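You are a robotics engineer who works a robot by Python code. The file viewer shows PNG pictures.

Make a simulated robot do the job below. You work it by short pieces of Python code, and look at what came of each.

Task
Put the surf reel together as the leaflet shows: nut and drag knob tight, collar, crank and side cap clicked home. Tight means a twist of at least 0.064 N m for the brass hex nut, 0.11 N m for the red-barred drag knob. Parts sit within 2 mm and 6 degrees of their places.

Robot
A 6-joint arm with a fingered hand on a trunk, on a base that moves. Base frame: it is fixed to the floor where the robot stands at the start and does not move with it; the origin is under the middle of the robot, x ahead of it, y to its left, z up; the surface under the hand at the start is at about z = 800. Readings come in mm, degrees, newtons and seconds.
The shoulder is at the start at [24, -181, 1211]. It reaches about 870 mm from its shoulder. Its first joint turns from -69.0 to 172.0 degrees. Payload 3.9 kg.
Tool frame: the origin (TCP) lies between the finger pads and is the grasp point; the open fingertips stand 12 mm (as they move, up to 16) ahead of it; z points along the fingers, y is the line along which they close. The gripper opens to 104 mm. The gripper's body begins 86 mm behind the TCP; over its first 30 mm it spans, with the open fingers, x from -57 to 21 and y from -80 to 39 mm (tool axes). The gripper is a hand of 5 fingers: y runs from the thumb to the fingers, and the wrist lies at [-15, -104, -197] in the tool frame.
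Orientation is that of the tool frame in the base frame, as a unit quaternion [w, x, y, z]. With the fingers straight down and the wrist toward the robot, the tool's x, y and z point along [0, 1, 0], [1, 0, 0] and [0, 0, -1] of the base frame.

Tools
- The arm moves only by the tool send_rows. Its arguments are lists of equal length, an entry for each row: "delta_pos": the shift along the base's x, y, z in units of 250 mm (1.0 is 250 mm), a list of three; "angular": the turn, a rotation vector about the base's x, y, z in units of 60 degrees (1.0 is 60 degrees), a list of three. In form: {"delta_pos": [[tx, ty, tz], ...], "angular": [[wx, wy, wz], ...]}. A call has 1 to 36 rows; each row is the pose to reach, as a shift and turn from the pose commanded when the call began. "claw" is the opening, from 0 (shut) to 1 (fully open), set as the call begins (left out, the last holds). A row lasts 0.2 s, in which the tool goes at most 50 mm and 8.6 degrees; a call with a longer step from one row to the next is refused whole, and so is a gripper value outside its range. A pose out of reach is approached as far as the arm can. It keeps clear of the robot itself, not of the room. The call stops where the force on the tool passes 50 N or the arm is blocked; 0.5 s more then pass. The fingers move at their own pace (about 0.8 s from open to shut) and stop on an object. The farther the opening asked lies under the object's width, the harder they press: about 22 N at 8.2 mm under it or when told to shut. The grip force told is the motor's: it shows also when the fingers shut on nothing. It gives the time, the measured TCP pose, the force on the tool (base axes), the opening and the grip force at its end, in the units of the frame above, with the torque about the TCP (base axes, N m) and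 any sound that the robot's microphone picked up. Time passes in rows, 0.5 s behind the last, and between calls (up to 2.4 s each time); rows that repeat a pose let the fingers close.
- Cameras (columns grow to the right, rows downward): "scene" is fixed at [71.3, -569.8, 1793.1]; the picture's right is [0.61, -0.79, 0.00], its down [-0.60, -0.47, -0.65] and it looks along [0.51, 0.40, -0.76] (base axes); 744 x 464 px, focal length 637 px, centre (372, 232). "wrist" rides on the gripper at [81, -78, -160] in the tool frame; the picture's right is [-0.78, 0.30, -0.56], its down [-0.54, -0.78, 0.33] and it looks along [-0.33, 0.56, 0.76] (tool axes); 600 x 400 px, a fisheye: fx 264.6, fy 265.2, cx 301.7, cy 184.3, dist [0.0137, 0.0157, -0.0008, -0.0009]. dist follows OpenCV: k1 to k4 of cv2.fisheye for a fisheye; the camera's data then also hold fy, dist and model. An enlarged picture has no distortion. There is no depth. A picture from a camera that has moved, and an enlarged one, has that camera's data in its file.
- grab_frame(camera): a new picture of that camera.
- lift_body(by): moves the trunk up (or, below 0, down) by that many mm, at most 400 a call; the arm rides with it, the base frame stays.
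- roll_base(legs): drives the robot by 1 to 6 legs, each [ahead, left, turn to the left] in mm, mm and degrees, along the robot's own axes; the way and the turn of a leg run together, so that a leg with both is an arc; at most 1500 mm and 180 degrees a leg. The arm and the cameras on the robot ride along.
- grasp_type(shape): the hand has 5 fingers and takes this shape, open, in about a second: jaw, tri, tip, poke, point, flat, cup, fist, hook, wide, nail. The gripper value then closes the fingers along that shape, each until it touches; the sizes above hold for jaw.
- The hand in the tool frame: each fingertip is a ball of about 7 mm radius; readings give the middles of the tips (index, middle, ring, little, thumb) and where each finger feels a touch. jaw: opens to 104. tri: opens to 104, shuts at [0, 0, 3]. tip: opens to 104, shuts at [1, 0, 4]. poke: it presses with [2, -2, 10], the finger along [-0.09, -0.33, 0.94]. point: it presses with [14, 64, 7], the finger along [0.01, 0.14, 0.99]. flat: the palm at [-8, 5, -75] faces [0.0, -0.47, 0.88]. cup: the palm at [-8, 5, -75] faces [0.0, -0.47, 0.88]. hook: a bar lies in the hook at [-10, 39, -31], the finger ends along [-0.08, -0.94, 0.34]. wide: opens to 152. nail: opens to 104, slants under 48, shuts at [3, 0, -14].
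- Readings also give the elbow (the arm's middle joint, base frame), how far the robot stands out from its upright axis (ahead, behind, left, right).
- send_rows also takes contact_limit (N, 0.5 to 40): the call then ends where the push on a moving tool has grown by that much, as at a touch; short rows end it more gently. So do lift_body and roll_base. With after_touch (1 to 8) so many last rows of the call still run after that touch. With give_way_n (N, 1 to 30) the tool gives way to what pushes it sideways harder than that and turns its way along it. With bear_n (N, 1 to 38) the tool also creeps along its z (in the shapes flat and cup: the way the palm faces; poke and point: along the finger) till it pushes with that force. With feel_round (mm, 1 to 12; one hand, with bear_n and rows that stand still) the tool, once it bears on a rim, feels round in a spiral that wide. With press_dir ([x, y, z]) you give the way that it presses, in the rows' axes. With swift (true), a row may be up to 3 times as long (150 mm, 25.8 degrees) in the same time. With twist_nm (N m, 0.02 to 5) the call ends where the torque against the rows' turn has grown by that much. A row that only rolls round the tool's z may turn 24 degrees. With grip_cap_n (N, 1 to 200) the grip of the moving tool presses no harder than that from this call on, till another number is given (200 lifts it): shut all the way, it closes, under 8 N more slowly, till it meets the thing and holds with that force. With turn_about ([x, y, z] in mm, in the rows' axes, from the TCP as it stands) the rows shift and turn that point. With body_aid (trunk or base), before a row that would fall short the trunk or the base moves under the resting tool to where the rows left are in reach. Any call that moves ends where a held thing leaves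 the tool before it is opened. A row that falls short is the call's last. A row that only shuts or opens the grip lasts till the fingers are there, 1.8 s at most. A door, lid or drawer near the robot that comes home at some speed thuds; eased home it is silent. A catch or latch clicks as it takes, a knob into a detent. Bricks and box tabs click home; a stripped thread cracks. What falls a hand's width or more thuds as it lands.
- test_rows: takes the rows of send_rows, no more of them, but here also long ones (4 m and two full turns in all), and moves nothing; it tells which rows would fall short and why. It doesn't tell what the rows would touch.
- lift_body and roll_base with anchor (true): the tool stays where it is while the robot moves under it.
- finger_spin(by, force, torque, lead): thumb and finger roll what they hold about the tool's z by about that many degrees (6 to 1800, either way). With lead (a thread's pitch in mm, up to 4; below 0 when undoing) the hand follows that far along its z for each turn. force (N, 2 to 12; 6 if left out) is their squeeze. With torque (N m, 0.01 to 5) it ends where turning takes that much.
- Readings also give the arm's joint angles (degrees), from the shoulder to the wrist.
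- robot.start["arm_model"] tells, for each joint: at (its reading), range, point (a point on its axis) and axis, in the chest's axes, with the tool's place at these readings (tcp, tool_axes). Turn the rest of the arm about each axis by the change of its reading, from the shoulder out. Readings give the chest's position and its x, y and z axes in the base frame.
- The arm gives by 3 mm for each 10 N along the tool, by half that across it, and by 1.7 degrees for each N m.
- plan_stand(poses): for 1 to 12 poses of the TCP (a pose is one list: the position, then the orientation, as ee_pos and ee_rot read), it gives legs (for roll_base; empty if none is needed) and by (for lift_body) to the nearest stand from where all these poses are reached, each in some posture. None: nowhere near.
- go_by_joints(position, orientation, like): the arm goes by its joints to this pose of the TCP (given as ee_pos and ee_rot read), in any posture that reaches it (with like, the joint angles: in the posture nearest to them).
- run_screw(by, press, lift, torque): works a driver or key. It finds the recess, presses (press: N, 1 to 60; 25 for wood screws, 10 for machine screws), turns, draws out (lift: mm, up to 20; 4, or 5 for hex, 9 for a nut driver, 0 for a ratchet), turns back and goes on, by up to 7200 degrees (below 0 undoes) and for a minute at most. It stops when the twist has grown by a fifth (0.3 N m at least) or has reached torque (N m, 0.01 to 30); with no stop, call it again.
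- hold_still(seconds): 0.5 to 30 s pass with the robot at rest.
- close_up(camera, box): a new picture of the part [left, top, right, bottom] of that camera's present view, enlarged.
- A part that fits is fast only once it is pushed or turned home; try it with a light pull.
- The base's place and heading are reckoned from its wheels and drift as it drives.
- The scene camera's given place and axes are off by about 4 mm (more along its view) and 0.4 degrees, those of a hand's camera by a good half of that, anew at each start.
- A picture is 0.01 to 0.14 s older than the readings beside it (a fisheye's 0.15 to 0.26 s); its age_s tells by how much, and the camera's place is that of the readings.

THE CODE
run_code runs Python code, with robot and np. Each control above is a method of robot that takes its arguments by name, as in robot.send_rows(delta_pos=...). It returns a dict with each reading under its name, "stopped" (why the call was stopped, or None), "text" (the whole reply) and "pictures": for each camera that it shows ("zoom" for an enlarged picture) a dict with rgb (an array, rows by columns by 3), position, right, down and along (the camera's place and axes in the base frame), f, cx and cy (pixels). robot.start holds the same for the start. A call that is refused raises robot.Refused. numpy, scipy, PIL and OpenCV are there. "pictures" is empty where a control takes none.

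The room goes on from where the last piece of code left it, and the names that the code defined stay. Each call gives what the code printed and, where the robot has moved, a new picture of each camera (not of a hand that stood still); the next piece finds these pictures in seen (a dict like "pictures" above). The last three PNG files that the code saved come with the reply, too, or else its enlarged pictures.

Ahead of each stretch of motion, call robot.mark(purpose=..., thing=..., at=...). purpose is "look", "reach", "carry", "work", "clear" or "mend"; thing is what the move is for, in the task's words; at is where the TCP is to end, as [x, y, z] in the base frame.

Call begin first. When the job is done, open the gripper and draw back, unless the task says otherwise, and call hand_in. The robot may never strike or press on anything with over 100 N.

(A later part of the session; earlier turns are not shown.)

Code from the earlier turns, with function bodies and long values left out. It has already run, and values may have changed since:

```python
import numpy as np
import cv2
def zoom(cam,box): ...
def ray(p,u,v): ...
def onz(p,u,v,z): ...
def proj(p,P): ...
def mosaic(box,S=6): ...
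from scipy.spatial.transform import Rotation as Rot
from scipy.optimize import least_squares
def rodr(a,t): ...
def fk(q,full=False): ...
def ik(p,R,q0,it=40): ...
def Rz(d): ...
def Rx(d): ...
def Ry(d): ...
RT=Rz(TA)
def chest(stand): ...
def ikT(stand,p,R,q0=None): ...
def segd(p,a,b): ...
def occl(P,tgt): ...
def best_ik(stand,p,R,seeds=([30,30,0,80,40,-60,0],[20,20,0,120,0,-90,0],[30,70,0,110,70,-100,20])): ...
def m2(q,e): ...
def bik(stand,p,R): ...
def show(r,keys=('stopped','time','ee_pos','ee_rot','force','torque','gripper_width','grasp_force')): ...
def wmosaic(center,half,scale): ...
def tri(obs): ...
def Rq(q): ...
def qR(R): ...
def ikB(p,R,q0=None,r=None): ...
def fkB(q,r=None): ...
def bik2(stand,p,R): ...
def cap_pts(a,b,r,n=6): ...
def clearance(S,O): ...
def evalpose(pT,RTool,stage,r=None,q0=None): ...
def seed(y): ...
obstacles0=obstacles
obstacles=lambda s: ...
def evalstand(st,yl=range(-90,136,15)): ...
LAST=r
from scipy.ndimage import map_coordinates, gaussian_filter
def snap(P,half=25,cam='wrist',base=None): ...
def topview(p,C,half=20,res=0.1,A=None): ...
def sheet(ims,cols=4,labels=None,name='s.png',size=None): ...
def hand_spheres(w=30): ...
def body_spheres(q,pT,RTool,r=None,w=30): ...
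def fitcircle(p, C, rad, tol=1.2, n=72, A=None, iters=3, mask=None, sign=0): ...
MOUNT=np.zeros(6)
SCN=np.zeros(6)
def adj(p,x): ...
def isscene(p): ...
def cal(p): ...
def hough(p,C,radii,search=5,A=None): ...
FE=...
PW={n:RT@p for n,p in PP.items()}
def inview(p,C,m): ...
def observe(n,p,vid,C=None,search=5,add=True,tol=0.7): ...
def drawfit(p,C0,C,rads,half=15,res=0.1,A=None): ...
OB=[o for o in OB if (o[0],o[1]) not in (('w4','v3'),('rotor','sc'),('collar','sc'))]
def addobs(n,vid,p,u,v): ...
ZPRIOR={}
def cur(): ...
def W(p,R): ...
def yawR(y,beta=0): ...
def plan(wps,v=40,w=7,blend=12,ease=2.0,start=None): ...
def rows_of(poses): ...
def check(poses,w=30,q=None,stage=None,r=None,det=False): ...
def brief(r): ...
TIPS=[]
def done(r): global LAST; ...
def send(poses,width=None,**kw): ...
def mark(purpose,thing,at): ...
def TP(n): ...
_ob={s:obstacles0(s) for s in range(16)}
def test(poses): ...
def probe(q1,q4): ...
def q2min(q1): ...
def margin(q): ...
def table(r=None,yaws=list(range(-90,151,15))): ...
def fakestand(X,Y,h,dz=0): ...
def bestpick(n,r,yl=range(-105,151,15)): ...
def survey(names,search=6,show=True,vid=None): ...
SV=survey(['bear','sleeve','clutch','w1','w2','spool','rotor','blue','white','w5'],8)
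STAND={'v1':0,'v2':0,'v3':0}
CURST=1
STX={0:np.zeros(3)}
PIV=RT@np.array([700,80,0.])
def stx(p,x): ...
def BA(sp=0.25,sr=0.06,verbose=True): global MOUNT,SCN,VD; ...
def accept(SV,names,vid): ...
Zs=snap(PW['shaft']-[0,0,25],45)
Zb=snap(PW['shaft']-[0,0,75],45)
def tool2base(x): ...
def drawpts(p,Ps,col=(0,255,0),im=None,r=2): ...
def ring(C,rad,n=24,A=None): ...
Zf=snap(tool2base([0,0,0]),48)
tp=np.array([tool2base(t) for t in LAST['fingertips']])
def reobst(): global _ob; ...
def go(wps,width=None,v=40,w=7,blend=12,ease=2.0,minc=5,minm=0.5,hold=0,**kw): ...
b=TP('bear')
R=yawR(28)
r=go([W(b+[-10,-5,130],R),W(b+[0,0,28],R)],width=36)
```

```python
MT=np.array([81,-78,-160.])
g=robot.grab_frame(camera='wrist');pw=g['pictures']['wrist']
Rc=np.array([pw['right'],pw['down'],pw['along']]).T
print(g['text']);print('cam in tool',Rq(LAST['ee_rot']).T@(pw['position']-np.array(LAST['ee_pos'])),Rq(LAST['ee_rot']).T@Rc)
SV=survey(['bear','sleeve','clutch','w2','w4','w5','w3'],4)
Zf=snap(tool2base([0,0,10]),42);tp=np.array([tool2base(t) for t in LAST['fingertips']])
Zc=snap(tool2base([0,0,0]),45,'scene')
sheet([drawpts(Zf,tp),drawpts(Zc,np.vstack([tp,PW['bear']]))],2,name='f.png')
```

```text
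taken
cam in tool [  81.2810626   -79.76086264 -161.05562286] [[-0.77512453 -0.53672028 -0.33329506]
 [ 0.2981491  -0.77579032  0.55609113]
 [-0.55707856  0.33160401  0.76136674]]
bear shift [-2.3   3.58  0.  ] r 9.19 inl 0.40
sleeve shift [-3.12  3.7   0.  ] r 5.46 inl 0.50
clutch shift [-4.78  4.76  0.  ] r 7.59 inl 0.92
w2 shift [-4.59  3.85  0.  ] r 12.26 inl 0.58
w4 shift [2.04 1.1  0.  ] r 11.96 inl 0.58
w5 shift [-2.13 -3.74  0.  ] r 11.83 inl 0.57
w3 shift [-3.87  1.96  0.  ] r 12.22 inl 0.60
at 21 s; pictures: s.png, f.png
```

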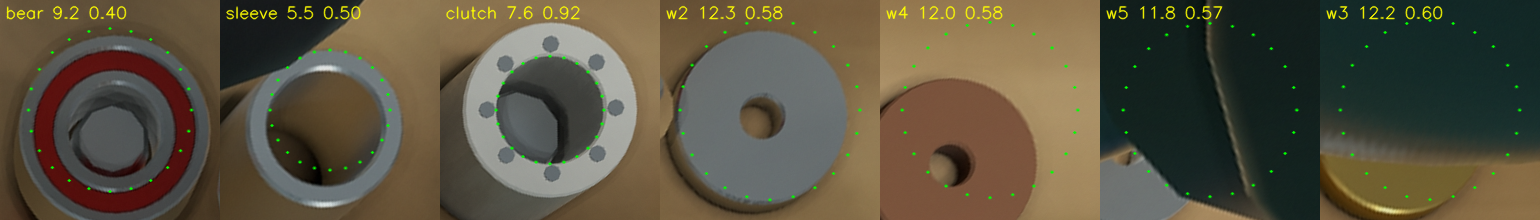

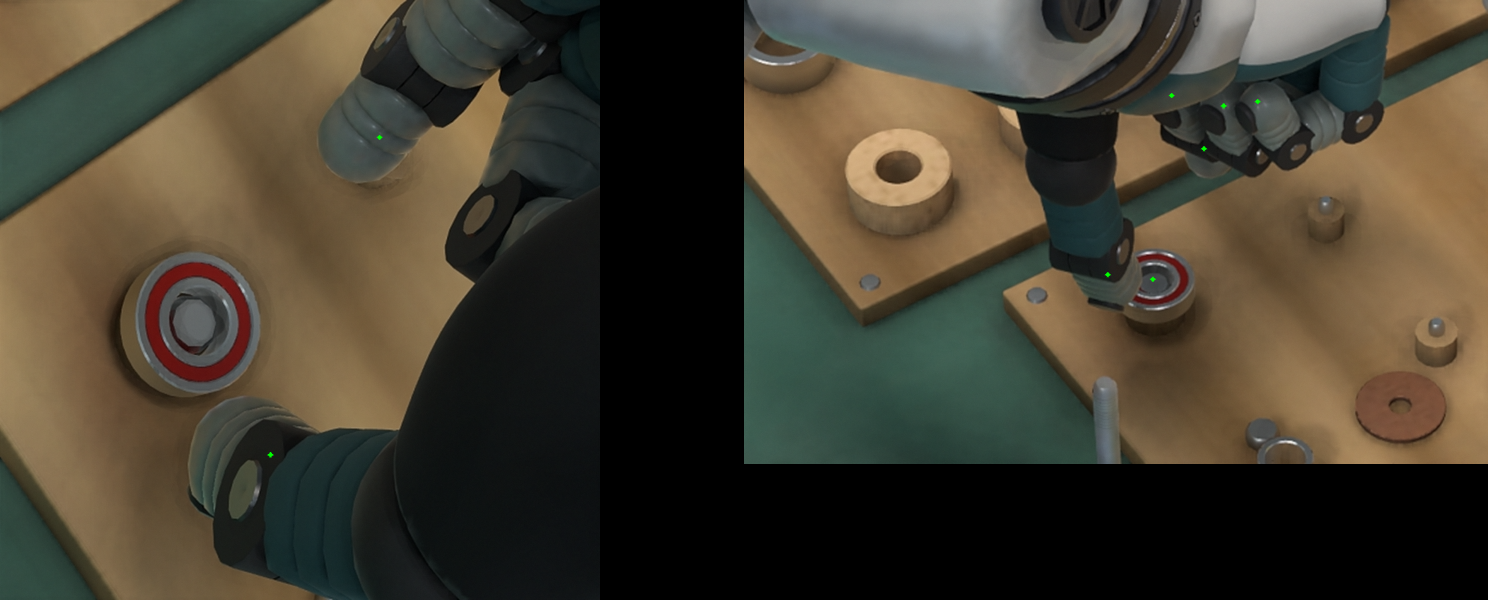

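```python
SV=survey(['bear','sleeve','clutch','w2','w4'],10)
accept(SV,[n for n in SV if SV[n][3]>0.6],'v5')
BA()
```

```text
bear shift [-4.75  3.04  0.  ] r 9.19 inl 1.00
sleeve shift [-4.78  4.25  0.  ] r 5.24 inl 0.92
clutch shift [-4.8   4.81  0.  ] r 7.56 inl 1.00
w2 shift [-5.69  5.11  0.  ] r 11.82 inl 0.78
w4 shift [-5.51  6.52  0.  ] r 11.85 inl 0.97
mount [-0.12  0.49 -0.23  0.21 -0.14 -0.74] +- [1.73 1.45 2.04 0.13 0.09 0.13]
scene [ 1.146e+01 -1.000e-02  7.800e-01 -4.600e-01 -1.020e+00 -3.300e-01] stands {0: array([ 3.31, -2.05,  0.17])}
{'v3': [-0.27, 0.05, 0.31, 0.06, -0.12, 0.04], 'v4': [-0.14, -0.21, -1.09, 0.02, -0.04, -0.01], 'v5': [1.41, 0.01, -0.01, -0.01, 0.21, -0.05]}
bear [696.3 250.4 816.9] [1.4 1.2 2.8] [0.16, 0.18, 0.13, 0.12, 0.26, 0.05]
blue [703.4 -27.2 817.8] [1.6 1.4 2.7] [0.21, 0.18, 0.17, 0.06, 0.27]
clutch [698.  143.6 814.1] [1.4 1.3 2.7] [0.06, 0.04, 0.07, 0.03]
collar [580.4 -76.3 833. ] [1.7 1.5 2.7] [0.31, 0.18]
rotor [841.9 232.4 828.4] [1.5 1.3 2.8] [0.04, 0.1, 0.09]
shaft [ 584.1   72.4 1016.9] [1.4 1.4 2.6] [0.12, 0.14, 0.06, 0.13]
sleeve [693.9 180.4 814.1] [1.4 1.3 2.7] [0.02, 0.09, 0.05, 0.16, 0.17, 0.11]
spool [808.6 136.4 857.4] [1.5 1.3 2.7] [0.37, 0.14, 0.12, 0.2]
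w1 [733.1 185.8 805.4] [1.4 1.3 2.8] [0.19, 0.09, 0.09, 0.2, 0.06]
w2 [757.  122.1 805.5] [1.5 1.3 2.7] [0.04, 0.08, 0.09, 0.16, 0.17, 0.04]
w3 [784.1  75.3 805.7] [1.6 1.3 2.8] [0.12, 0.07, 0.04]
w4 [741.1  36.6 805.7] [1.6 1.4 2.7] [0.16, 0.04, 0.22, 0.02]
w5 [792.4   7.3 806.4] [1.6 1.4 2.7] [0.12, 0.1, 0.1]
white [ 693.5 -109.   806.6] [1.8 1.4 2.7] [0.19, 0.16, 0.22, 0.11]
at 21 s; pictures: s.png
```

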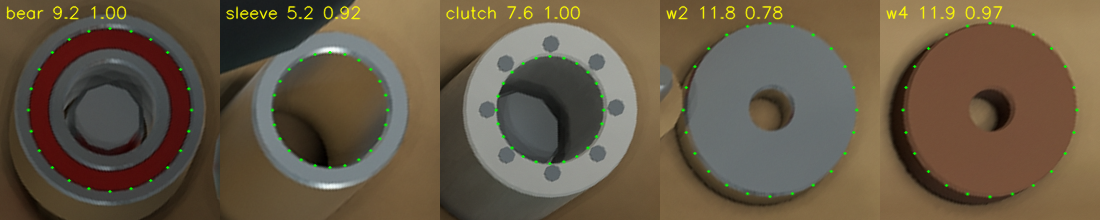

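```python
MS=[]
def addmount(r):
    if 'wrist' in r.get('pictures',{}):
        p=r['pictures']['wrist'];R=Rq(r['ee_rot']);Rc=np.array([p['right'],p['down'],p['along']]).T
        MS.append((R.T@(p['position']-np.array(r['ee_pos'])),R.T@Rc))
addmount(robot.start);print(LAST['pictures'].keys());addmount(LAST)
print([m[0].round(2) for m in MS])
def nominal():
    return np.mean([m[0] for m in MS],0),Rot.from_matrix([m[1] for m in MS]).mean().as_matrix()
def toolof(p):
    t,M=nominal();Rc=np.array([p['right'],p['down'],p['along']]).T
    R=Rot.from_matrix(Rc@M.T).as_matrix();return p['position']-R@t,R
def refresh():
    p=robot.grab_frame(camera='wrist')['pictures']['wrist'];P,R=toolof(p)
    LAST['ee_pos']=P.tolist();LAST['ee_rot']=qR(R);return p
def done(r):
    global LAST
    addmount(r);LAST=dict(r);TIPS.append((r['shape'],r['gripper_width'],r['grasp_force'],np.array(r['fingertips'])));brief(r);return r
refresh();print(cur()[0],np.degrees(cur()[1][:2,2]))
tp=np.array([tool2base(t) for t in LAST['fingertips']])
def ball(p,C,r=7):
    d=np.array(C)-cal(p)['position'];d/=np.linalg.norm(d);a=np.cross(d,[0,0,1.]);a/=np.linalg.norm(a)
    return ring(C,r,24,np.array([a,np.cross(d,a),d]).T)
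Zi=snap(tp[0],14);Zt=snap(tp[4],14)
sheet([drawpts(Zi,ball(Zi,tp[0])),drawpts(Zt,ball(Zt,tp[4])),drawpts(Zc,np.vstack([ball(Zc,tp[0]),ball(Zc,tp[4])]),r=1)],3,name='f.png')
```

```text
dict_keys([])
[array([  80.63,  -79.33, -160.47])]
[699.00529879 250.45056864 849.68836726] [ 0.09487937 -0.13823789]
at 21 s; pictures: none, as the robot has not moved
```

View /workdir/runs/start0/f.png

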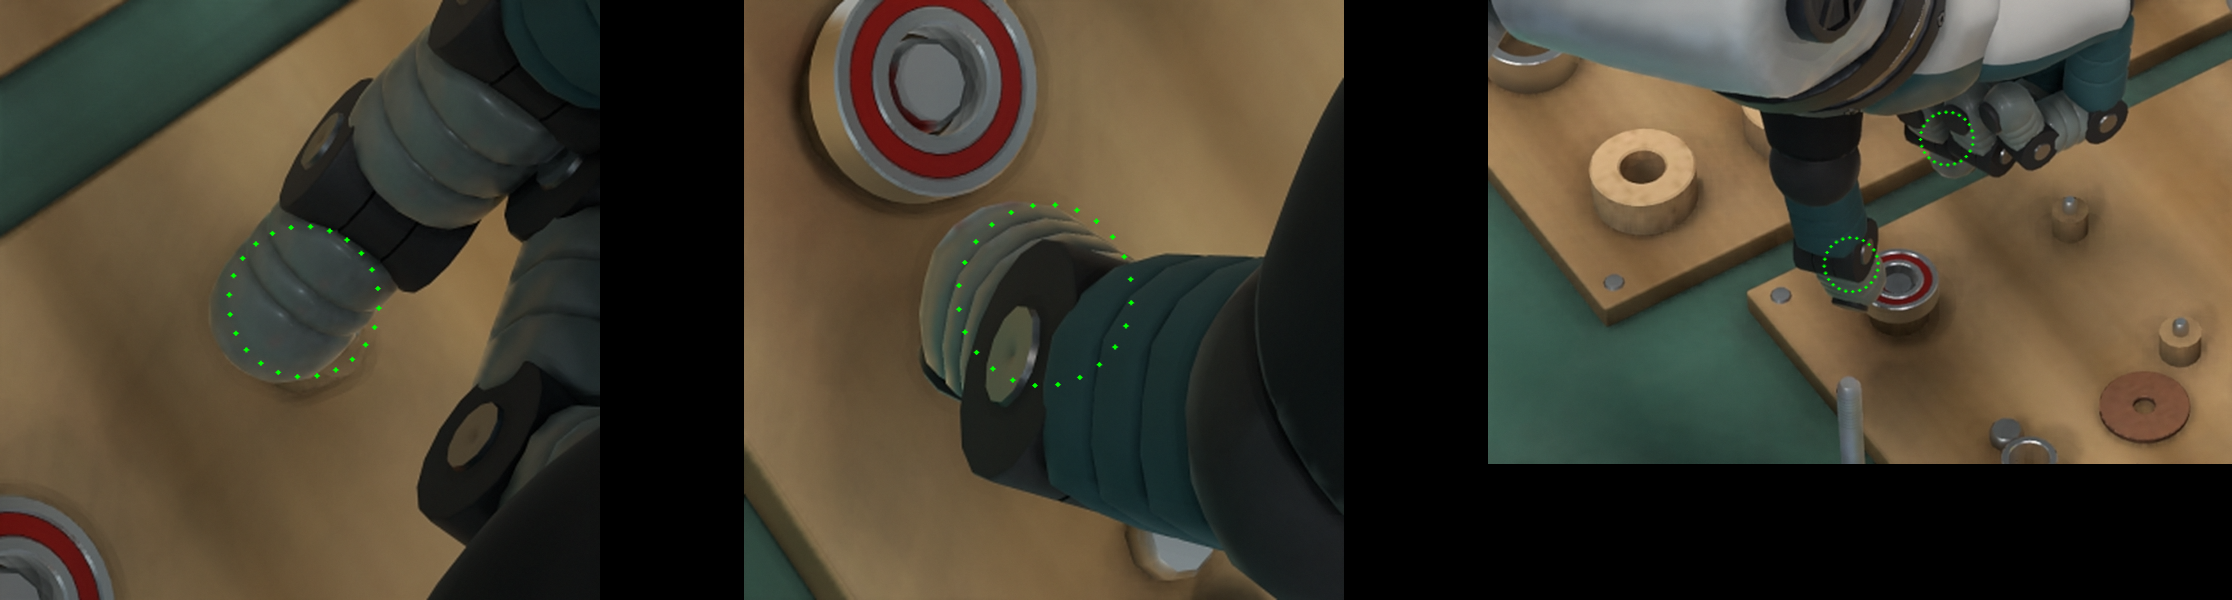

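```python
_n=[0]
_sheet=sheet
def sheet(ims,cols=4,labels=None,name=None,size=None):
    _n[0]+=1;_sheet(ims,cols,labels,'i%03d.png'%_n[0],size)
def locate(n,z=None,search=6,C0=None,show=False,**kw):
    base=refresh();C0=PW[n].copy() if C0 is None else RT@np.array(C0,float)
    if z is not None:C0[2]=z
    p=snap(C0,max(FE[n])+search+3,base=base);pc=cal(p)
    C1=hough(pc,C0,FE[n],search);C,rad,rms,inl=fitcircle(pc,C1,FE[n][0],0.7,**kw)
    print(n,'at',(RT.T@C).round(2),'shift',(RT.T@(C-C0)).round(2),'r %.2f inl %.2f'%(rad,inl))
    hf=max(FE[n])+4;im=drawfit(pc,C,C,rad,hf,hf/200)
    if show:sheet([im,drawpts(p,ring(C,rad),r=1)])
    locate.p=p;locate.im=im;locate.inl=inl;locate.rad=rad
    return RT.T@C
def grip(width=0,cap=6,n=1,**kw):
    return done(robot.send_rows(delta_pos=[[0,0,0]]*n,angular=[[0,0,0]]*n,claw=width/104,grip_cap_n=cap,**kw))
c=locate('bear',816.1)
R=yawR(28);T=np.r_[(c-R@[0.5,-0.5,0])[:2],818.5]
r=go([W(T+[0,0,14],R),W(T,R)],v=12,blend=4,ease=1,contact_limit=4)
```

```text
bear at [694.65 251.72 816.1 ] shift [-1.66  1.36  0.  ] r 9.37 inl 1.00
check: rows 4 margin 8 clearance 58 ('shaft', 50) step 2 q [ 22.  -1.   0.  66.  -7. -51.   9.]
t 22.7 stop: stopped in row 4: the force on the tool changed by as much as was asked; the commanded pose now lies on the row's line, as far along as the tool got | T [694.3 250.9 820.8] yaw 28.2 tilt [-0.  -0.1] F [-0.6 -0.7  0.2] M [-0.04, -0.02, 0.01] w 38.2 g 0.1 idx [ 0.8 24.5  2.8] thb [ -0.5 -26.3   3.2]
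    joints allow a turn about the tool's z of : [80.0, -70.0]
    stopped in row 4 : the force on the tool changed by as much as was asked; the commanded pose now lies on the row's line, as far along as the tool got
at 23 s; pictures: scene, wrist, 139_zoom.png
```

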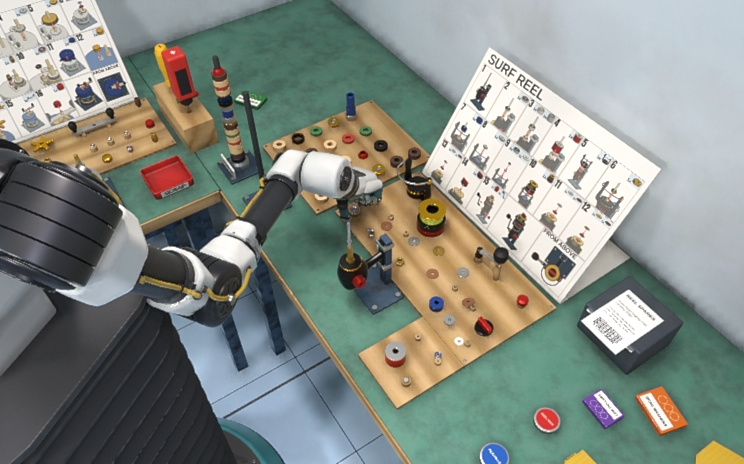

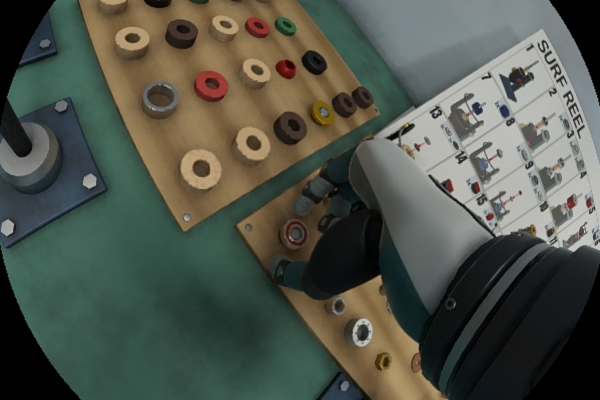

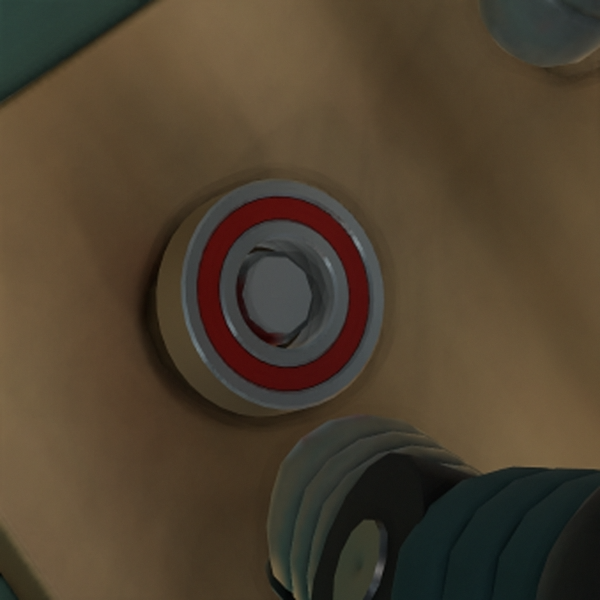

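```python
print(LAST['text'])
c2=locate('bear',816.1);print(cur()[0])
tp=np.array([tool2base(t) for t in LAST['fingertips']])
Zf=snap(tool2base([0,0,5]),38);Zc=snap(tool2base([0,0,0]),35,'scene')
sheet([drawpts(Zf,np.vstack([ball(Zf,tp[0]),ball(Zf,tp[4])]),r=1),drawpts(Zc,np.vstack([ball(Zc,tp[0]),ball(Zc,tp[4])]),r=1)],2)
```

```text
time: 22.7
ee_pos: [738.2, 9.9, 820.8]
ee_rot: [0.0, 0.649, 0.761, -0.001]
force: [-0.8, -0.5, 0.2]
torque: [-0.04, -0.02, 0.01]
gripper_width: 38.2
grasp_force: 0.1
shape: tip
fingertips: [[0.8, 24.5, 2.8], [-8.0, -4.0, -46.9], [-25.4, -7.2, -54.8], [-35.4, -7.2, -61.4], [-0.5, -26.3, 3.2]]
joint angles: [21.6, -1.9, 0.0, 66.7, -7.3, -51.7, 9.0]
elbow: [334.3, -43.4, 1053.6]
joints allow a turn about the tool's z of: [80.0, -70.0]
trunk travel left (down, up): [-451.0, 6.0]
robot x, y, heading: [135.0, 77.7, 15.6]
stands out: [620.0, 326.0, 286.0, 291.0]
chest position: [103.8, 66.0, 1347.2]
chest axes: [[0.9641, 0.2654, -0.0014], [-0.2654, 0.9641, 0.002], [0.0019, -0.0016, 1.0]]
stopped in row 4: the force on the tool changed by as much as was asked; the commanded pose now lies on the row's line, as far along as the tool got
bear at [697.81 250.03 816.1 ] shift [ 1.5  -0.33  0.  ] r 9.56 inl 1.00
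[695.54128283 251.54279514 820.88431961]
at 23 s; pictures: i001.png
```

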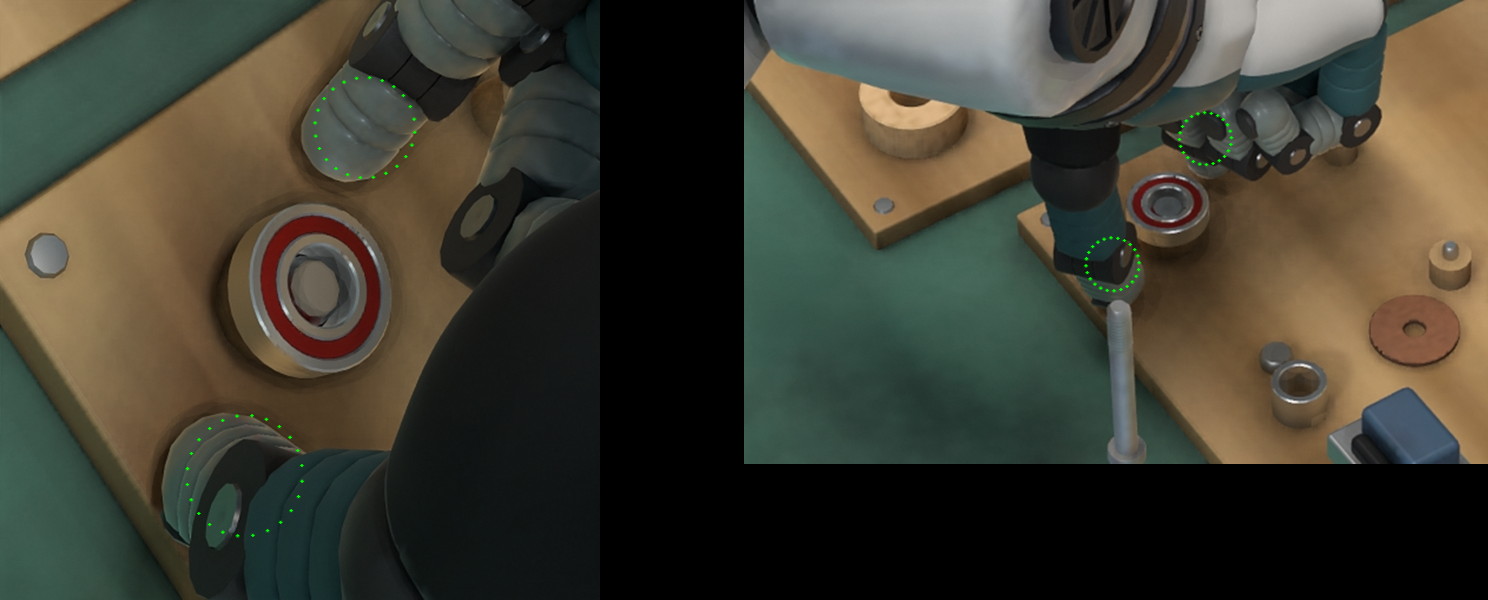

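```python
mark('reach','red-sealed bearing',cur()[0])
r=grip(0,7)
print(r['text'])
c2=locate('bear',819.5);p,R=cur();print(p,'in tool',R.T@(c2-p))
tp=np.array([tool2base(t) for t in LAST['fingertips']])
Zf=snap(tool2base([0,0,5]),30);Zc=snap(tool2base([0,0,0]),35,'scene')
sheet([drawpts(Zf,np.vstack([ball(Zf,tp[0]),ball(Zf,tp[4])]),r=1),drawpts(Zc,np.vstack([ball(Zc,tp[0]),ball(Zc,tp[4])]),r=1)],2)
```

```text
t 24.4 stop: None | T [696.1 251.3 820.8] yaw 28.3 tilt [ 0.1 -0. ] F [1.2 0.1 1.5] M [0.04, -0.03, -0.04] w 15.3 g 7.1 idx [ 1.3 15.3  4.2] thb [  0.1 -15.4   3.2]
    mean force : [0.59, 0.09, 1.61]
    touch : [[1.8, 12.1, 7.0], None, None, None, [-0.2, -10.9, 2.8]]
    joints allow a turn about the tool's z of : [80.0, -70.0]
time: 24.4
ee_pos: [740.0, 9.7, 820.8]
ee_rot: [0.001, 0.648, 0.761, 0.0]
force: [1.2, -0.3, 1.5]
mean force: [0.59, 0.09, 1.61]
torque: [0.04, -0.03, -0.04]
gripper_width: 15.3
grasp_force: 7.1
shape: tip
fingertips: [[1.3, 15.3, 4.2], [-8.8, -2.9, -51.9], [-25.5, -7.5, -61.4], [-35.8, -7.0, -65.8], [0.1, -15.4, 3.2]]
touch: [[1.8, 12.1, 7.0], -, -, -, [-0.2, -10.9, 2.8]]
joint angles: [21.4, -1.9, 0.0, 67.0, -7.5, -51.6, 9.0]
elbow: [327.5, -45.8, 1051.8]
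joints allow a turn about the tool's z of: [80.0, -70.0]
trunk travel left (down, up): [-451.0, 6.0]
robot x, y, heading: [135.0, 77.7, 15.6]
stands out: [610.0, 326.0, 286.0, 290.0]
chest position: [103.5, 66.0, 1347.2]
chest axes: [[0.9642, 0.2653, -0.0012], [-0.2653, 0.9642, 0.0019], [0.0016, -0.0015, 1.0]]
bear at [694.32 250.58 819.5 ] shift [-1.99  0.22  0.  ] r 9.26 inl 1.00
[694.4278129  251.80041305 820.99609769] in tool [-1.02270195 -0.66989077  1.49844727]
at 24 s; pictures: scene, wrist, i002.png
```

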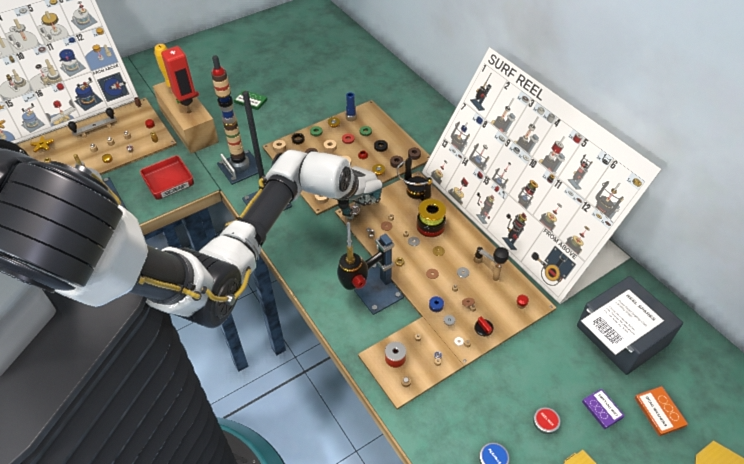

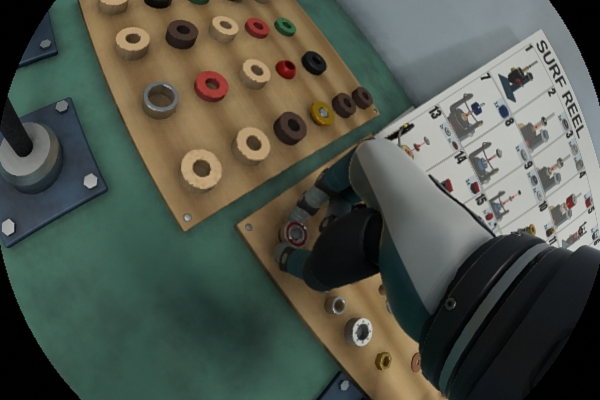

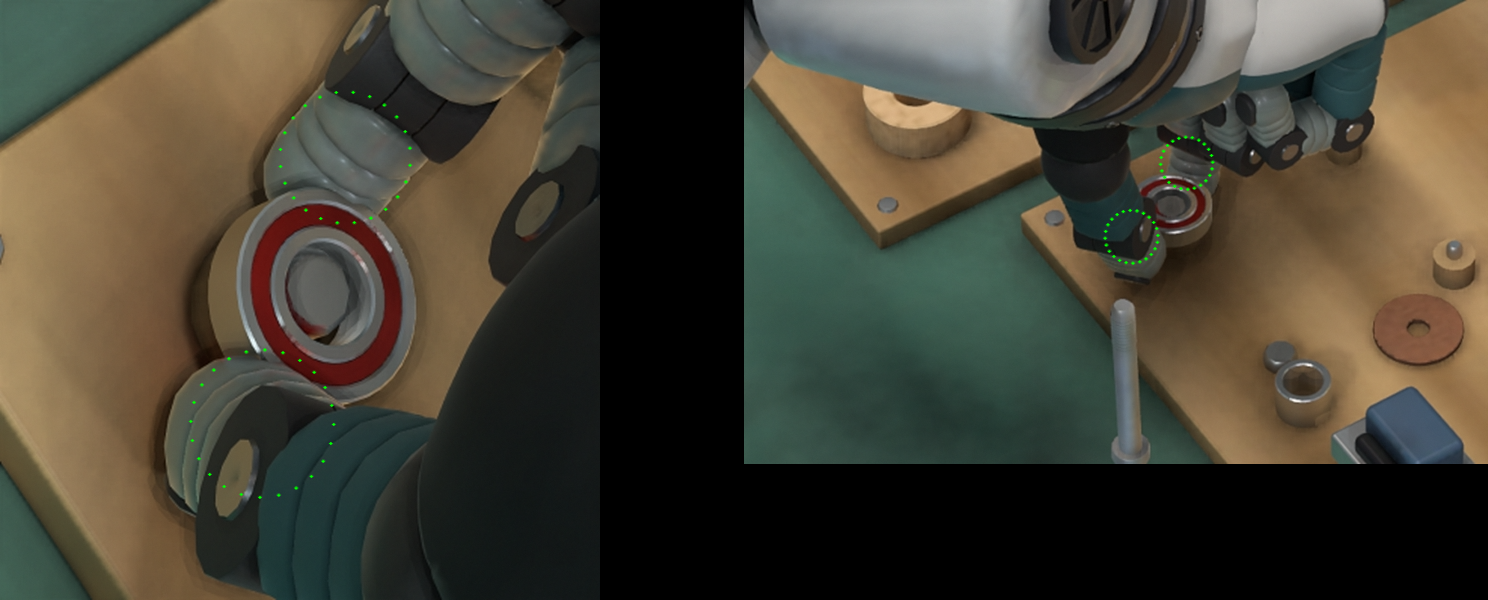

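```python
OB=[o for o in OB if o[1]!='v5']
BA(0.7,0.1)
SH=TP('shaft')[:2];reobst()
p,R=cur();R=yawR(28);ZS=TP('shaft')[2]
mark('carry','red-sealed bearing',[*SH,ZS+17])
r=go([W(p+[0,0,30],R),W([680,225,960],R),W([640,150,1045],R),W([*SH,ZS+24],R),W([*SH,ZS+17],R)],hold=2,ease=3,blend=10)
```

```text
mount [-0.37 -0.09 -0.27  0.12 -0.01 -0.46] +- [1.99 1.83 2.2  0.19 0.13 0.18]
scene [ 6.81  1.18  2.66 -0.33 -0.8  -0.09] stands {0: array([ 2.34, -2.21,  0.15])}
{'v2': [-0.41, 0.18, 0.52, -0.04, 0.03, -0.01], 'v3': [-0.1, 0.03, 0.84, 0.06, 0.01, -0.01], 'v4': [0.68, -0.38, -1.06, 0.0, 0.04, -0.01]}
bear [696.7 249.6 820.2] [2.2 2.  3.2] [0.06, 0.06, 0.05, 0.05, 0.07]
blue [702.5 -26.7 820.1] [2.6 2.1 3. ] [0.12, 0.04, 0.11, 0.1, 0.11]
clutch [697.9 143.5 817.1] [2.3 2.  3.1] [0.05, 0.03, 0.02]
collar [579.7 -75.  834.2] [2.7 2.2 2.9] [0.15, 0.09]
rotor [841.5 230.9 831.6] [2.4 2.1 3.2] [0.24, 0.15, 0.05]
shaft [ 583.8   73.1 1018.3] [2.1 2.  2.7] [0.09, 0.08, 0.02, 0.05]
sleeve [694.  180.  817.3] [2.2 2.  3.1] [0.07, 0.05, 0.03, 0.03, 0.01]
spool [808.  135.6 860. ] [2.4 2.1 3. ] [0.18, 0.11, 0.07, 0.03]
w1 [733.  185.2 808.5] [2.3 2.  3.1] [0.19, 0.11, 0.08, 0.2, 0.07]
w2 [756.5 121.7 808.4] [2.4 2.1 3.1] [0.03, 0.07, 0.09, 0.13, 0.13]
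w3 [783.3  75.  808.3] [2.5 2.1 3.1] [0.1, 0.04, 0.04]
w4 [740.4  36.7 808.1] [2.5 2.1 3. ] [0.21, 0.06, 0.24]
w5 [791.4   7.2 808.8] [2.6 2.1 3.1] [0.11, 0.06, 0.09]
white [ 692.2 -108.3  808.7] [2.8 2.2 3. ] [0.1, 0.04, 0.15, 0.05]
check: rows 15 margin 6 clearance 40 ('shaft', 27) step 10 q [ -8.  38.   0. 138.  23. -88.  33.]
t 28.2 stop: None | T [ 585.6   72.1 1035.2] yaw 28.2 tilt [-0.1  0.3] F [0.3 0.9 0.6] M [-0.01, 0.01, 0.03] w 13.5 g 7.2 idx [ 1.3 15.3  4.2] thb [  1.1 -15.8   3. ]
    mean force : [-0.23, 0.1, -0.15]
    touch : [[1.7, 10.1, 4.5], None, None, None, [1.7, -9.8, 3.5]]
    joints allow a turn about the tool's z of : [70.0, -20.0]
at 28 s; pictures: scene, wrist
```

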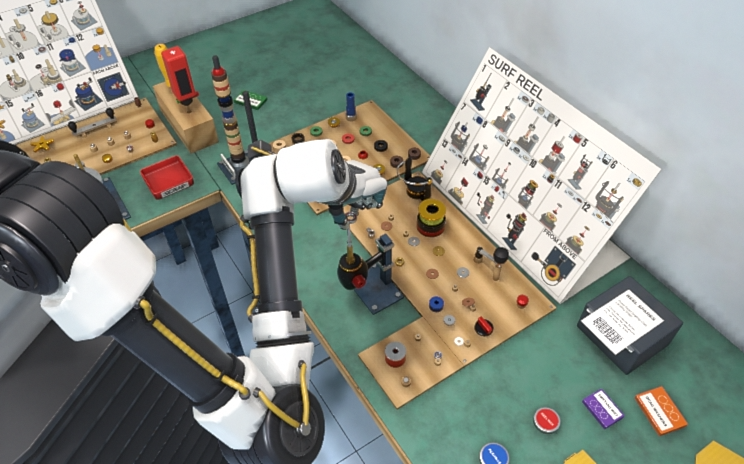

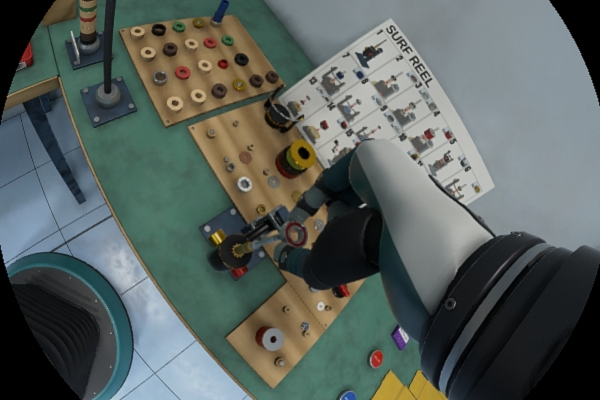

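```python
refresh()
Zf=snap(tool2base([0,0,15]),30);Zc=snap(tool2base([0,0,15]),30,'scene');Zg=snap(tool2base([0,0,60]),45)
ax=[PW['shaft']-[0,0,k] for k in range(0,90,10)]
sheet([drawpts(Zf,ax,r=1),drawpts(Zg,ax,r=1),drawpts(Zc,ax,r=1)],3)
```

```text
at 28 s; pictures: none, as the robot has not moved
```

View /workdir/runs/start0/i003.png

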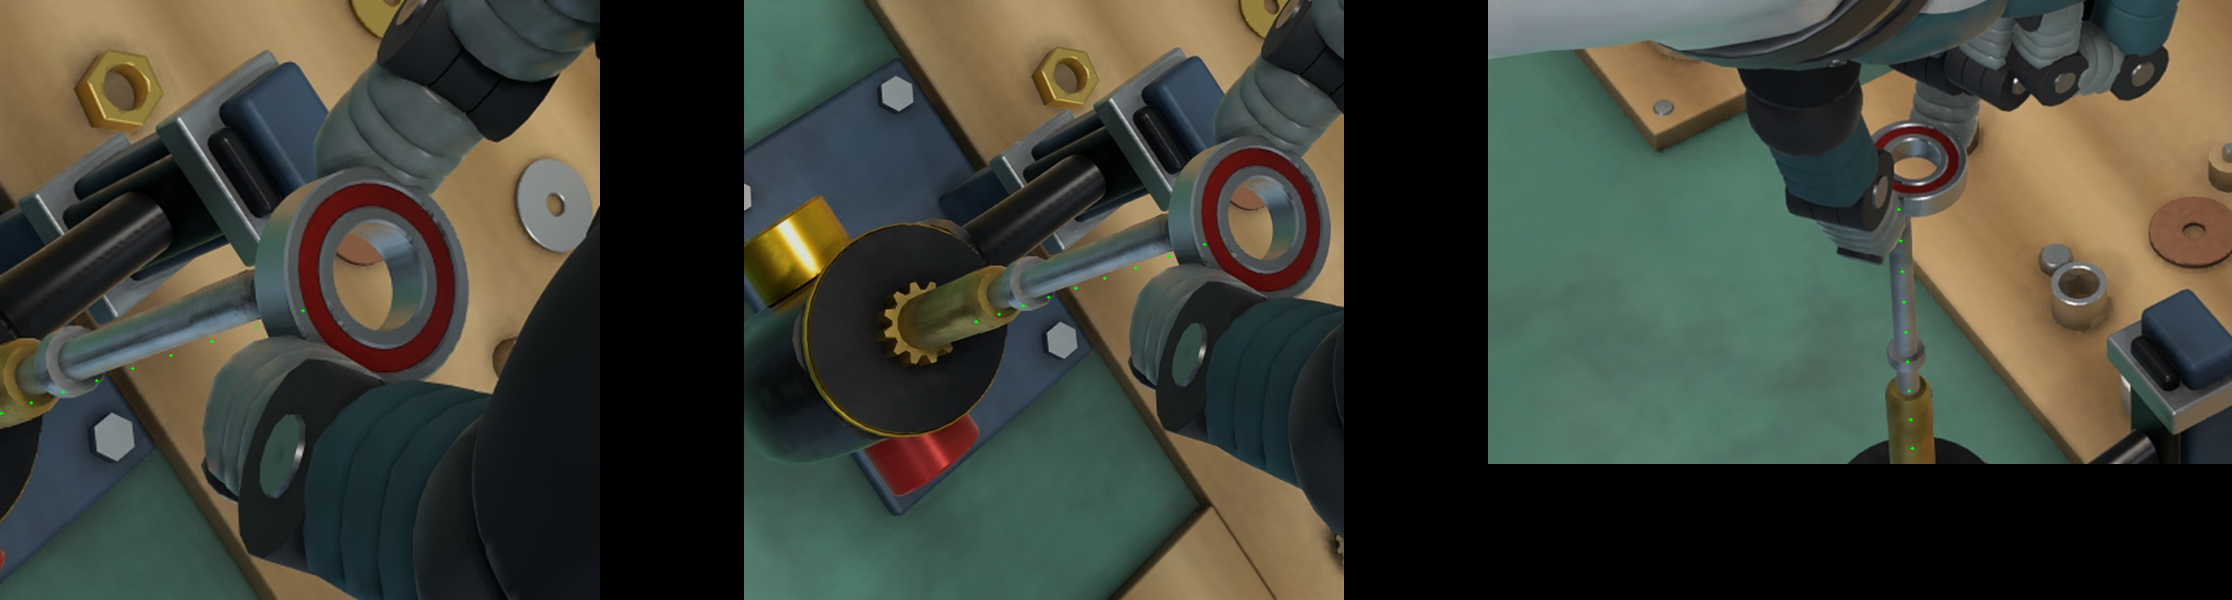

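```python
def sheet(ims,cols=4,labels=None,name=None,size=None):
    w=max(i.shape[1] for i in ims)*min(cols,len(ims))
    if w>1860 and not size: size=1860//min(cols,len(ims))
    if size: ims=[cv2.resize(i,(int(i.shape[1]*s),int(i.shape[0]*s)),interpolation=cv2.INTER_AREA) for i in ims for s in [min(1,size/i.shape[1])]]
    _n[0]+=1;_sheet(ims,cols,labels,'i%03d.png'%_n[0],None)
def edgesearch(im,uv,nrm,L,sign=0):
    ts=np.arange(-L,L+1e-6,0.25);P=uv[:,None,:]+nrm[:,None,:]*ts[None,:,None]-0.5
    val=np.stack([map_coordinates(im[...,k],[P[...,1].ravel(),P[...,0].ravel()],order=1,mode='nearest') for k in range(3)],1).reshape(len(uv),-1,3)
    dv=np.gradient(gaussian_filter(val,(0,3,0)),axis=1);g=np.linalg.norm(dv,axis=2) if sign==0 else sign*dv.sum(2)
    k=g.argmax(1);h,w=im.shape[:2]
    ok=(k>0)&(k<len(ts)-1)&(uv[:,0]>L)&(uv[:,0]<w-L)&(uv[:,1]>L)&(uv[:,1]<h-L)
    return ts[k],g.max(1),ok
def fitshaft(p,zr=(982,1008),rad=2.5,search=6,xy=None,pc=None):
    # lateral position of a vertical rod as seen by one camera: returns point on the plane, plane normal, score
    pc=pc or cal(p);im=gaussian_filter(p['rgb'].astype(float),(0.7,0.7,0))
    C=np.r_[(PW['shaft'] if xy is None else RT@np.r_[xy,0])[:2],0];d=C-pc['position'];d[2]=0;d/=np.linalg.norm(d);n=np.array([-d[1],d[0],0])
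    zs=np.linspace(*zr,40);ts=np.arange(-search-rad-1,search+rad+1,0.05)
    P=C+zs[:,None,None]*np.array([0,0,1.])+ts[None,:,None]*n;uv=proj(pc,P.reshape(-1,3))-.5
    val=np.stack([map_coordinates(im[...,k],[uv[:,1],uv[:,0]],order=1,mode='nearest') for k in range(3)],1).reshape(len(zs),-1,3)
    g=np.linalg.norm(np.gradient(gaussian_filter(val,(0.5,1.5,0)),axis=1),axis=2);g=np.sqrt(g).mean(0)
    best=max(((min(g[i-m],g[i+m])+0.5*(g[i-m]+g[i+m]),i,m) for m in range(int((rad-.2)/.05),int((rad+.2)/.05)+1) for i in range(m,len(ts)-m)))
    t=ts[best[1]];strip=cv2.resize(val.astype(np.uint8),(len(ts),200))[::-1].copy()
    for i in (best[1]-best[2],best[1]+best[2]): strip[::8,i]=(255,0,0);strip[1::8,i]=(255,0,0)
    return C+t*n,n,best[2]*.05,strip
def fit3d(p,C,circles,nrm=(0,0,1.),L=0.8,pc=None,fixz=False,n=60,tiltsd=20,zsd=30,iters=4):
    # circles: (radius, offset along the axis[, mask]) ; returns centre, axis, inlier share, picture
    pc=pc or cal(p);im=gaussian_filter(p['rgb'].astype(float),(0.7,0.7,0));C=np.array(C,float);nrm=np.array(nrm,float)
    a=np.cross(nrm,RT[:,1] if abs(nrm@RT[:,1])<.9 else [0,0,1.]);a=-a/np.linalg.norm(a);A0=np.array([a,np.cross(nrm,a),nrm]).T
    M=[];Tn=[]
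    for c in circles:
        th=np.linspace(0,2*np.pi,n,endpoint=False)
        if len(c)>2: th=th[c[2](np.degrees(th))]
        M.append(np.c_[c[0]*np.cos(th),c[0]*np.sin(th),np.full(len(th),c[1])]);Tn.append(np.c_[-np.sin(th),np.cos(th),0*th])
    M=np.vstack(M);Tn=np.vstack(Tn);x=np.zeros(5)
    def pose(x): return C+x[:3],A0@Rot.from_rotvec(np.radians([x[3],x[4],0])).as_matrix()
    def pr(x,Mx=M): c,A=pose(x);return proj(pc,c+Mx@A.T)
    s=p['f']/((C-pc['position'])@pc['along'])
    for it in range(iters):
        uv=pr(x);t=pr(x,M+0.01*Tn)-uv;t/=np.linalg.norm(t,axis=1)[:,None];nn=np.c_[t[:,1],-t[:,0]]
        d,g,ok=edgesearch(im,uv,nn,max(2.5,s*L/(1.4**it)));tg=uv+nn*d[:,None];w=np.minimum(g/np.median(g),1.3)*ok
        f=lambda x:np.r_[((pr(x)-tg)*nn).sum(1)*w/0.5,x[3:]/tiltsd,x[2]/(0.01 if fixz else zsd)]
        x=least_squares(f,x,loss='cauchy',f_scale=1.0).x
    e=np.abs(((pr(x)-tg)*nn).sum(1));inl=(e<1.0)&ok;c,A=pose(x);out=p['rgb'].copy()
    for (u,v),i in zip(pr(x)-.5,inl): cv2.circle(out,(int(u*16),int(v*16)),16,(0,255,0) if i else (255,0,255),-1,cv2.LINE_AA,4)
    return c,A[:,2],inl.mean(),out
def tiltof(n): return np.degrees((RT.T@n)[:2]).round(1)
C0=hough(cal(Zf),tool2base([0,0,1]),FE['bear'],5)
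cw,nw,inl,o1=fit3d(Zf,C0,[(9.3,0),(6.7,0)]);p,R=cur();print('wrist',RT.T@cw,tiltof(nw),inl,'tool',R.T@(RT.T@cw-p))
C0=hough(cal(Zc),cw,FE['bear'],7)
cs,ns,inl,o2=fit3d(Zc,C0,[(9.3,0),(6.7,0)],nw,fixz=True,tiltsd=2);print('scene',RT.T@cs,tiltof(ns),inl)
s1=fitshaft(Zf,(985,1005));s2=fitshaft(Zc,(978,1000))
print(RT.T@s1[0],RT.T@s1[1],s1[2],RT.T@s2[0],RT.T@s2[1],s2[2])
off=np.linalg.solve(np.array([s1[1][:2],s2[1][:2]]),[s1[1]@(cw-s1[0]),s2[1]@(cs-s2[0])]);print('part minus shaft',RT.T@np.r_[off,0])
sheet([o1,o2,np.vstack([s1[3],s2[3]])],3)
```

```text
wrist [ 583.8093671    73.91226545 1034.06391979] [-0.5  0.1] 0.475 tool [-0.55050163 -0.81300362  1.22607083]
scene [ 587.05551254   70.64416271 1034.06392769] [ 3.  -2.5] 0.55
[584.86387547  76.25370844   0.        ] [0.30991375 0.95076468 0.        ] 2.6 [583.69410852  73.14070955   0.        ] [-0.87703936  0.48041853  0.        ] 2.5
part minus shaft [ 2.76447308 -3.5862882   0.        ]
at 28 s; pictures: i004.png
```

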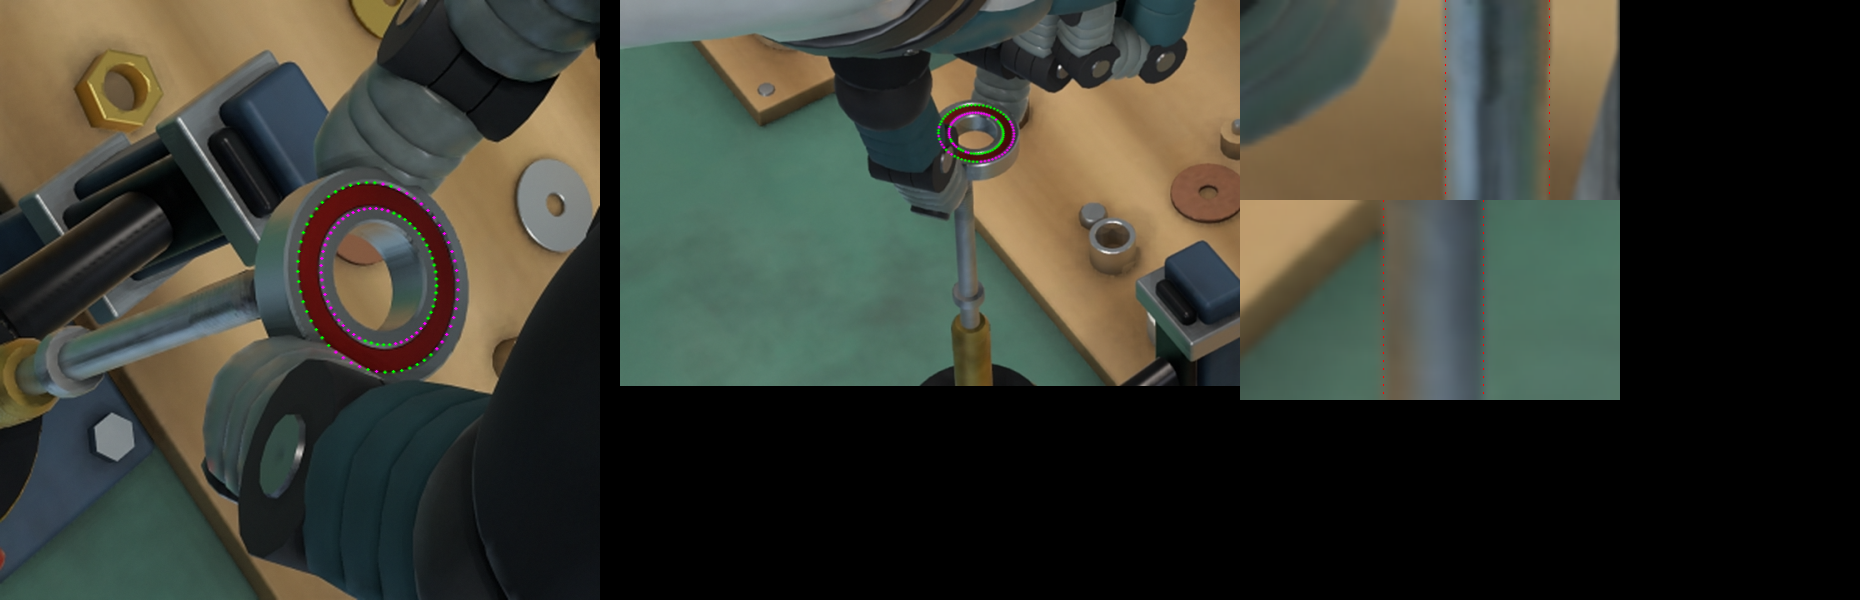

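```python
def rel(steps,R=None,v=15,ease=1.5,blend=2,hold=0,width=None,chk=True,**kw):
    p,R0=cur();R=R0 if R is None else R
    ps=plan([W(p+np.array(s,float),R) for s in steps],v,7,blend,ease);ps+=[ps[-1]]*hold
    if chk:
        t=test(ps)
        if 'short' in t: raise Exception(t)
    return send(ps,width,**kw)
mark('carry','red-sealed bearing',[581,77.5,981])
p,R=cur()
r=rel([[-2.76,3.59,-5],[-2.76,3.59,981-p[2]]],R=yawR(28),v=10,hold=2,contact_limit=4)
def align(circles,hr,zt=1.0,zr_w=None,zr_s=None,rad=2.5,half=28,nrm=(0,0,1.),scene=True,hs=5,xt=(0,0),**kw):
    refresh();p,R=cur();C=tool2base([xt[0],xt[1],zt])
    Zf=snap(C-[0,0,14],half);Zc=snap(C-[0,0,14],30,'scene')
    C0=hough(cal(Zf),C,hr,hs);cw,nw,inl,o1=fit3d(Zf,C0,circles,nrm,**kw)
    print('part(wrist)',(RT.T@cw).round(2),'tilt',tiltof(nw),'inl %.2f'%inl,'tool',(R.T@(RT.T@cw-p)).round(2))
    s1=fitshaft(Zf,zr_w,rad);dw=s1[1]@(cw-s1[0]);print('  wrist lateral %.2f along'%dw,(RT.T@s1[1]).round(2),'r',s1[2])
    ims=[o1];st=[s1[3]];off=None
    if scene:
        C0=hough(cal(Zc),cw,hr,7);cs,ns,inl,o2=fit3d(Zc,C0,circles,nw,fixz=True,tiltsd=1)
        s2=fitshaft(Zc,zr_s or zr_w,rad);ds=s2[1]@(cs-s2[0]);print('  scene lateral %.2f inl %.2f'%(ds,inl),(RT.T@cs).round(2),'r',s2[2])
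        off=RT.T@np.r_[np.linalg.solve(np.array([s1[1][:2],s2[1][:2]]),[dw,ds]),0];print('  part minus shaft',off.round(2),'shaft in robot frame',(RT.T@cw-off)[:2].round(2))
        ims.append(o2);st.append(s2[3])
    else: ims.append(Zc['rgb'])
    w=max(s.shape[1] for s in st);ims.append(np.vstack([cv2.resize(s,(w,200)) for s in st]));sheet(ims,3)
    align.Zf=Zf;align.Zc=Zc;align.cw=cw;align.nw=nw;align.s1=s1
    return off
off=align([(9.3,0),(6.5,0)],FE['bear'],1.2,(932,950),(930,952),rad=5)
```

```text
t 31.2 stop: stopped in row 8: the force on the tool changed by as much as was asked; the commanded pose now lies on the row's line, as far along as the tool got | T [581.7  76.1 985.7] yaw 28.3 tilt [0.2 0.2] F [ 1.  -1.8  0.8] M [0.0, 0.03, -0.02] w 13.5 g 7.1 idx [ 1.3 15.3  4.2] thb [  1.1 -15.8   3. ]
    touch : [[1.3, 9.9, 4.8], [-2.1, 1.8, -35.2], None, None, [1.1, -10.1, 2.9]]
    joints allow a turn about the tool's z of : [40.0, -110.0]
    stopped in row 8 : the force on the tool changed by as much as was asked; the commanded pose now lies on the row's line, as far along as the tool got
part(wrist) [579.91  75.39 984.07] tilt [ 0.4 -0.8] inl 0.57 tool [-0.42 -1.02  1.  ]
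  wrist lateral 0.25 along [0.31 0.95 0.  ] r 5.2
  scene lateral 0.47 inl 0.68 [583.84  74.38 984.07] r 5.0
  part minus shaft [-0.33  0.37  0.  ] shaft in robot frame [580.24  75.03]
at 31 s; pictures: scene, wrist, i005.png
```

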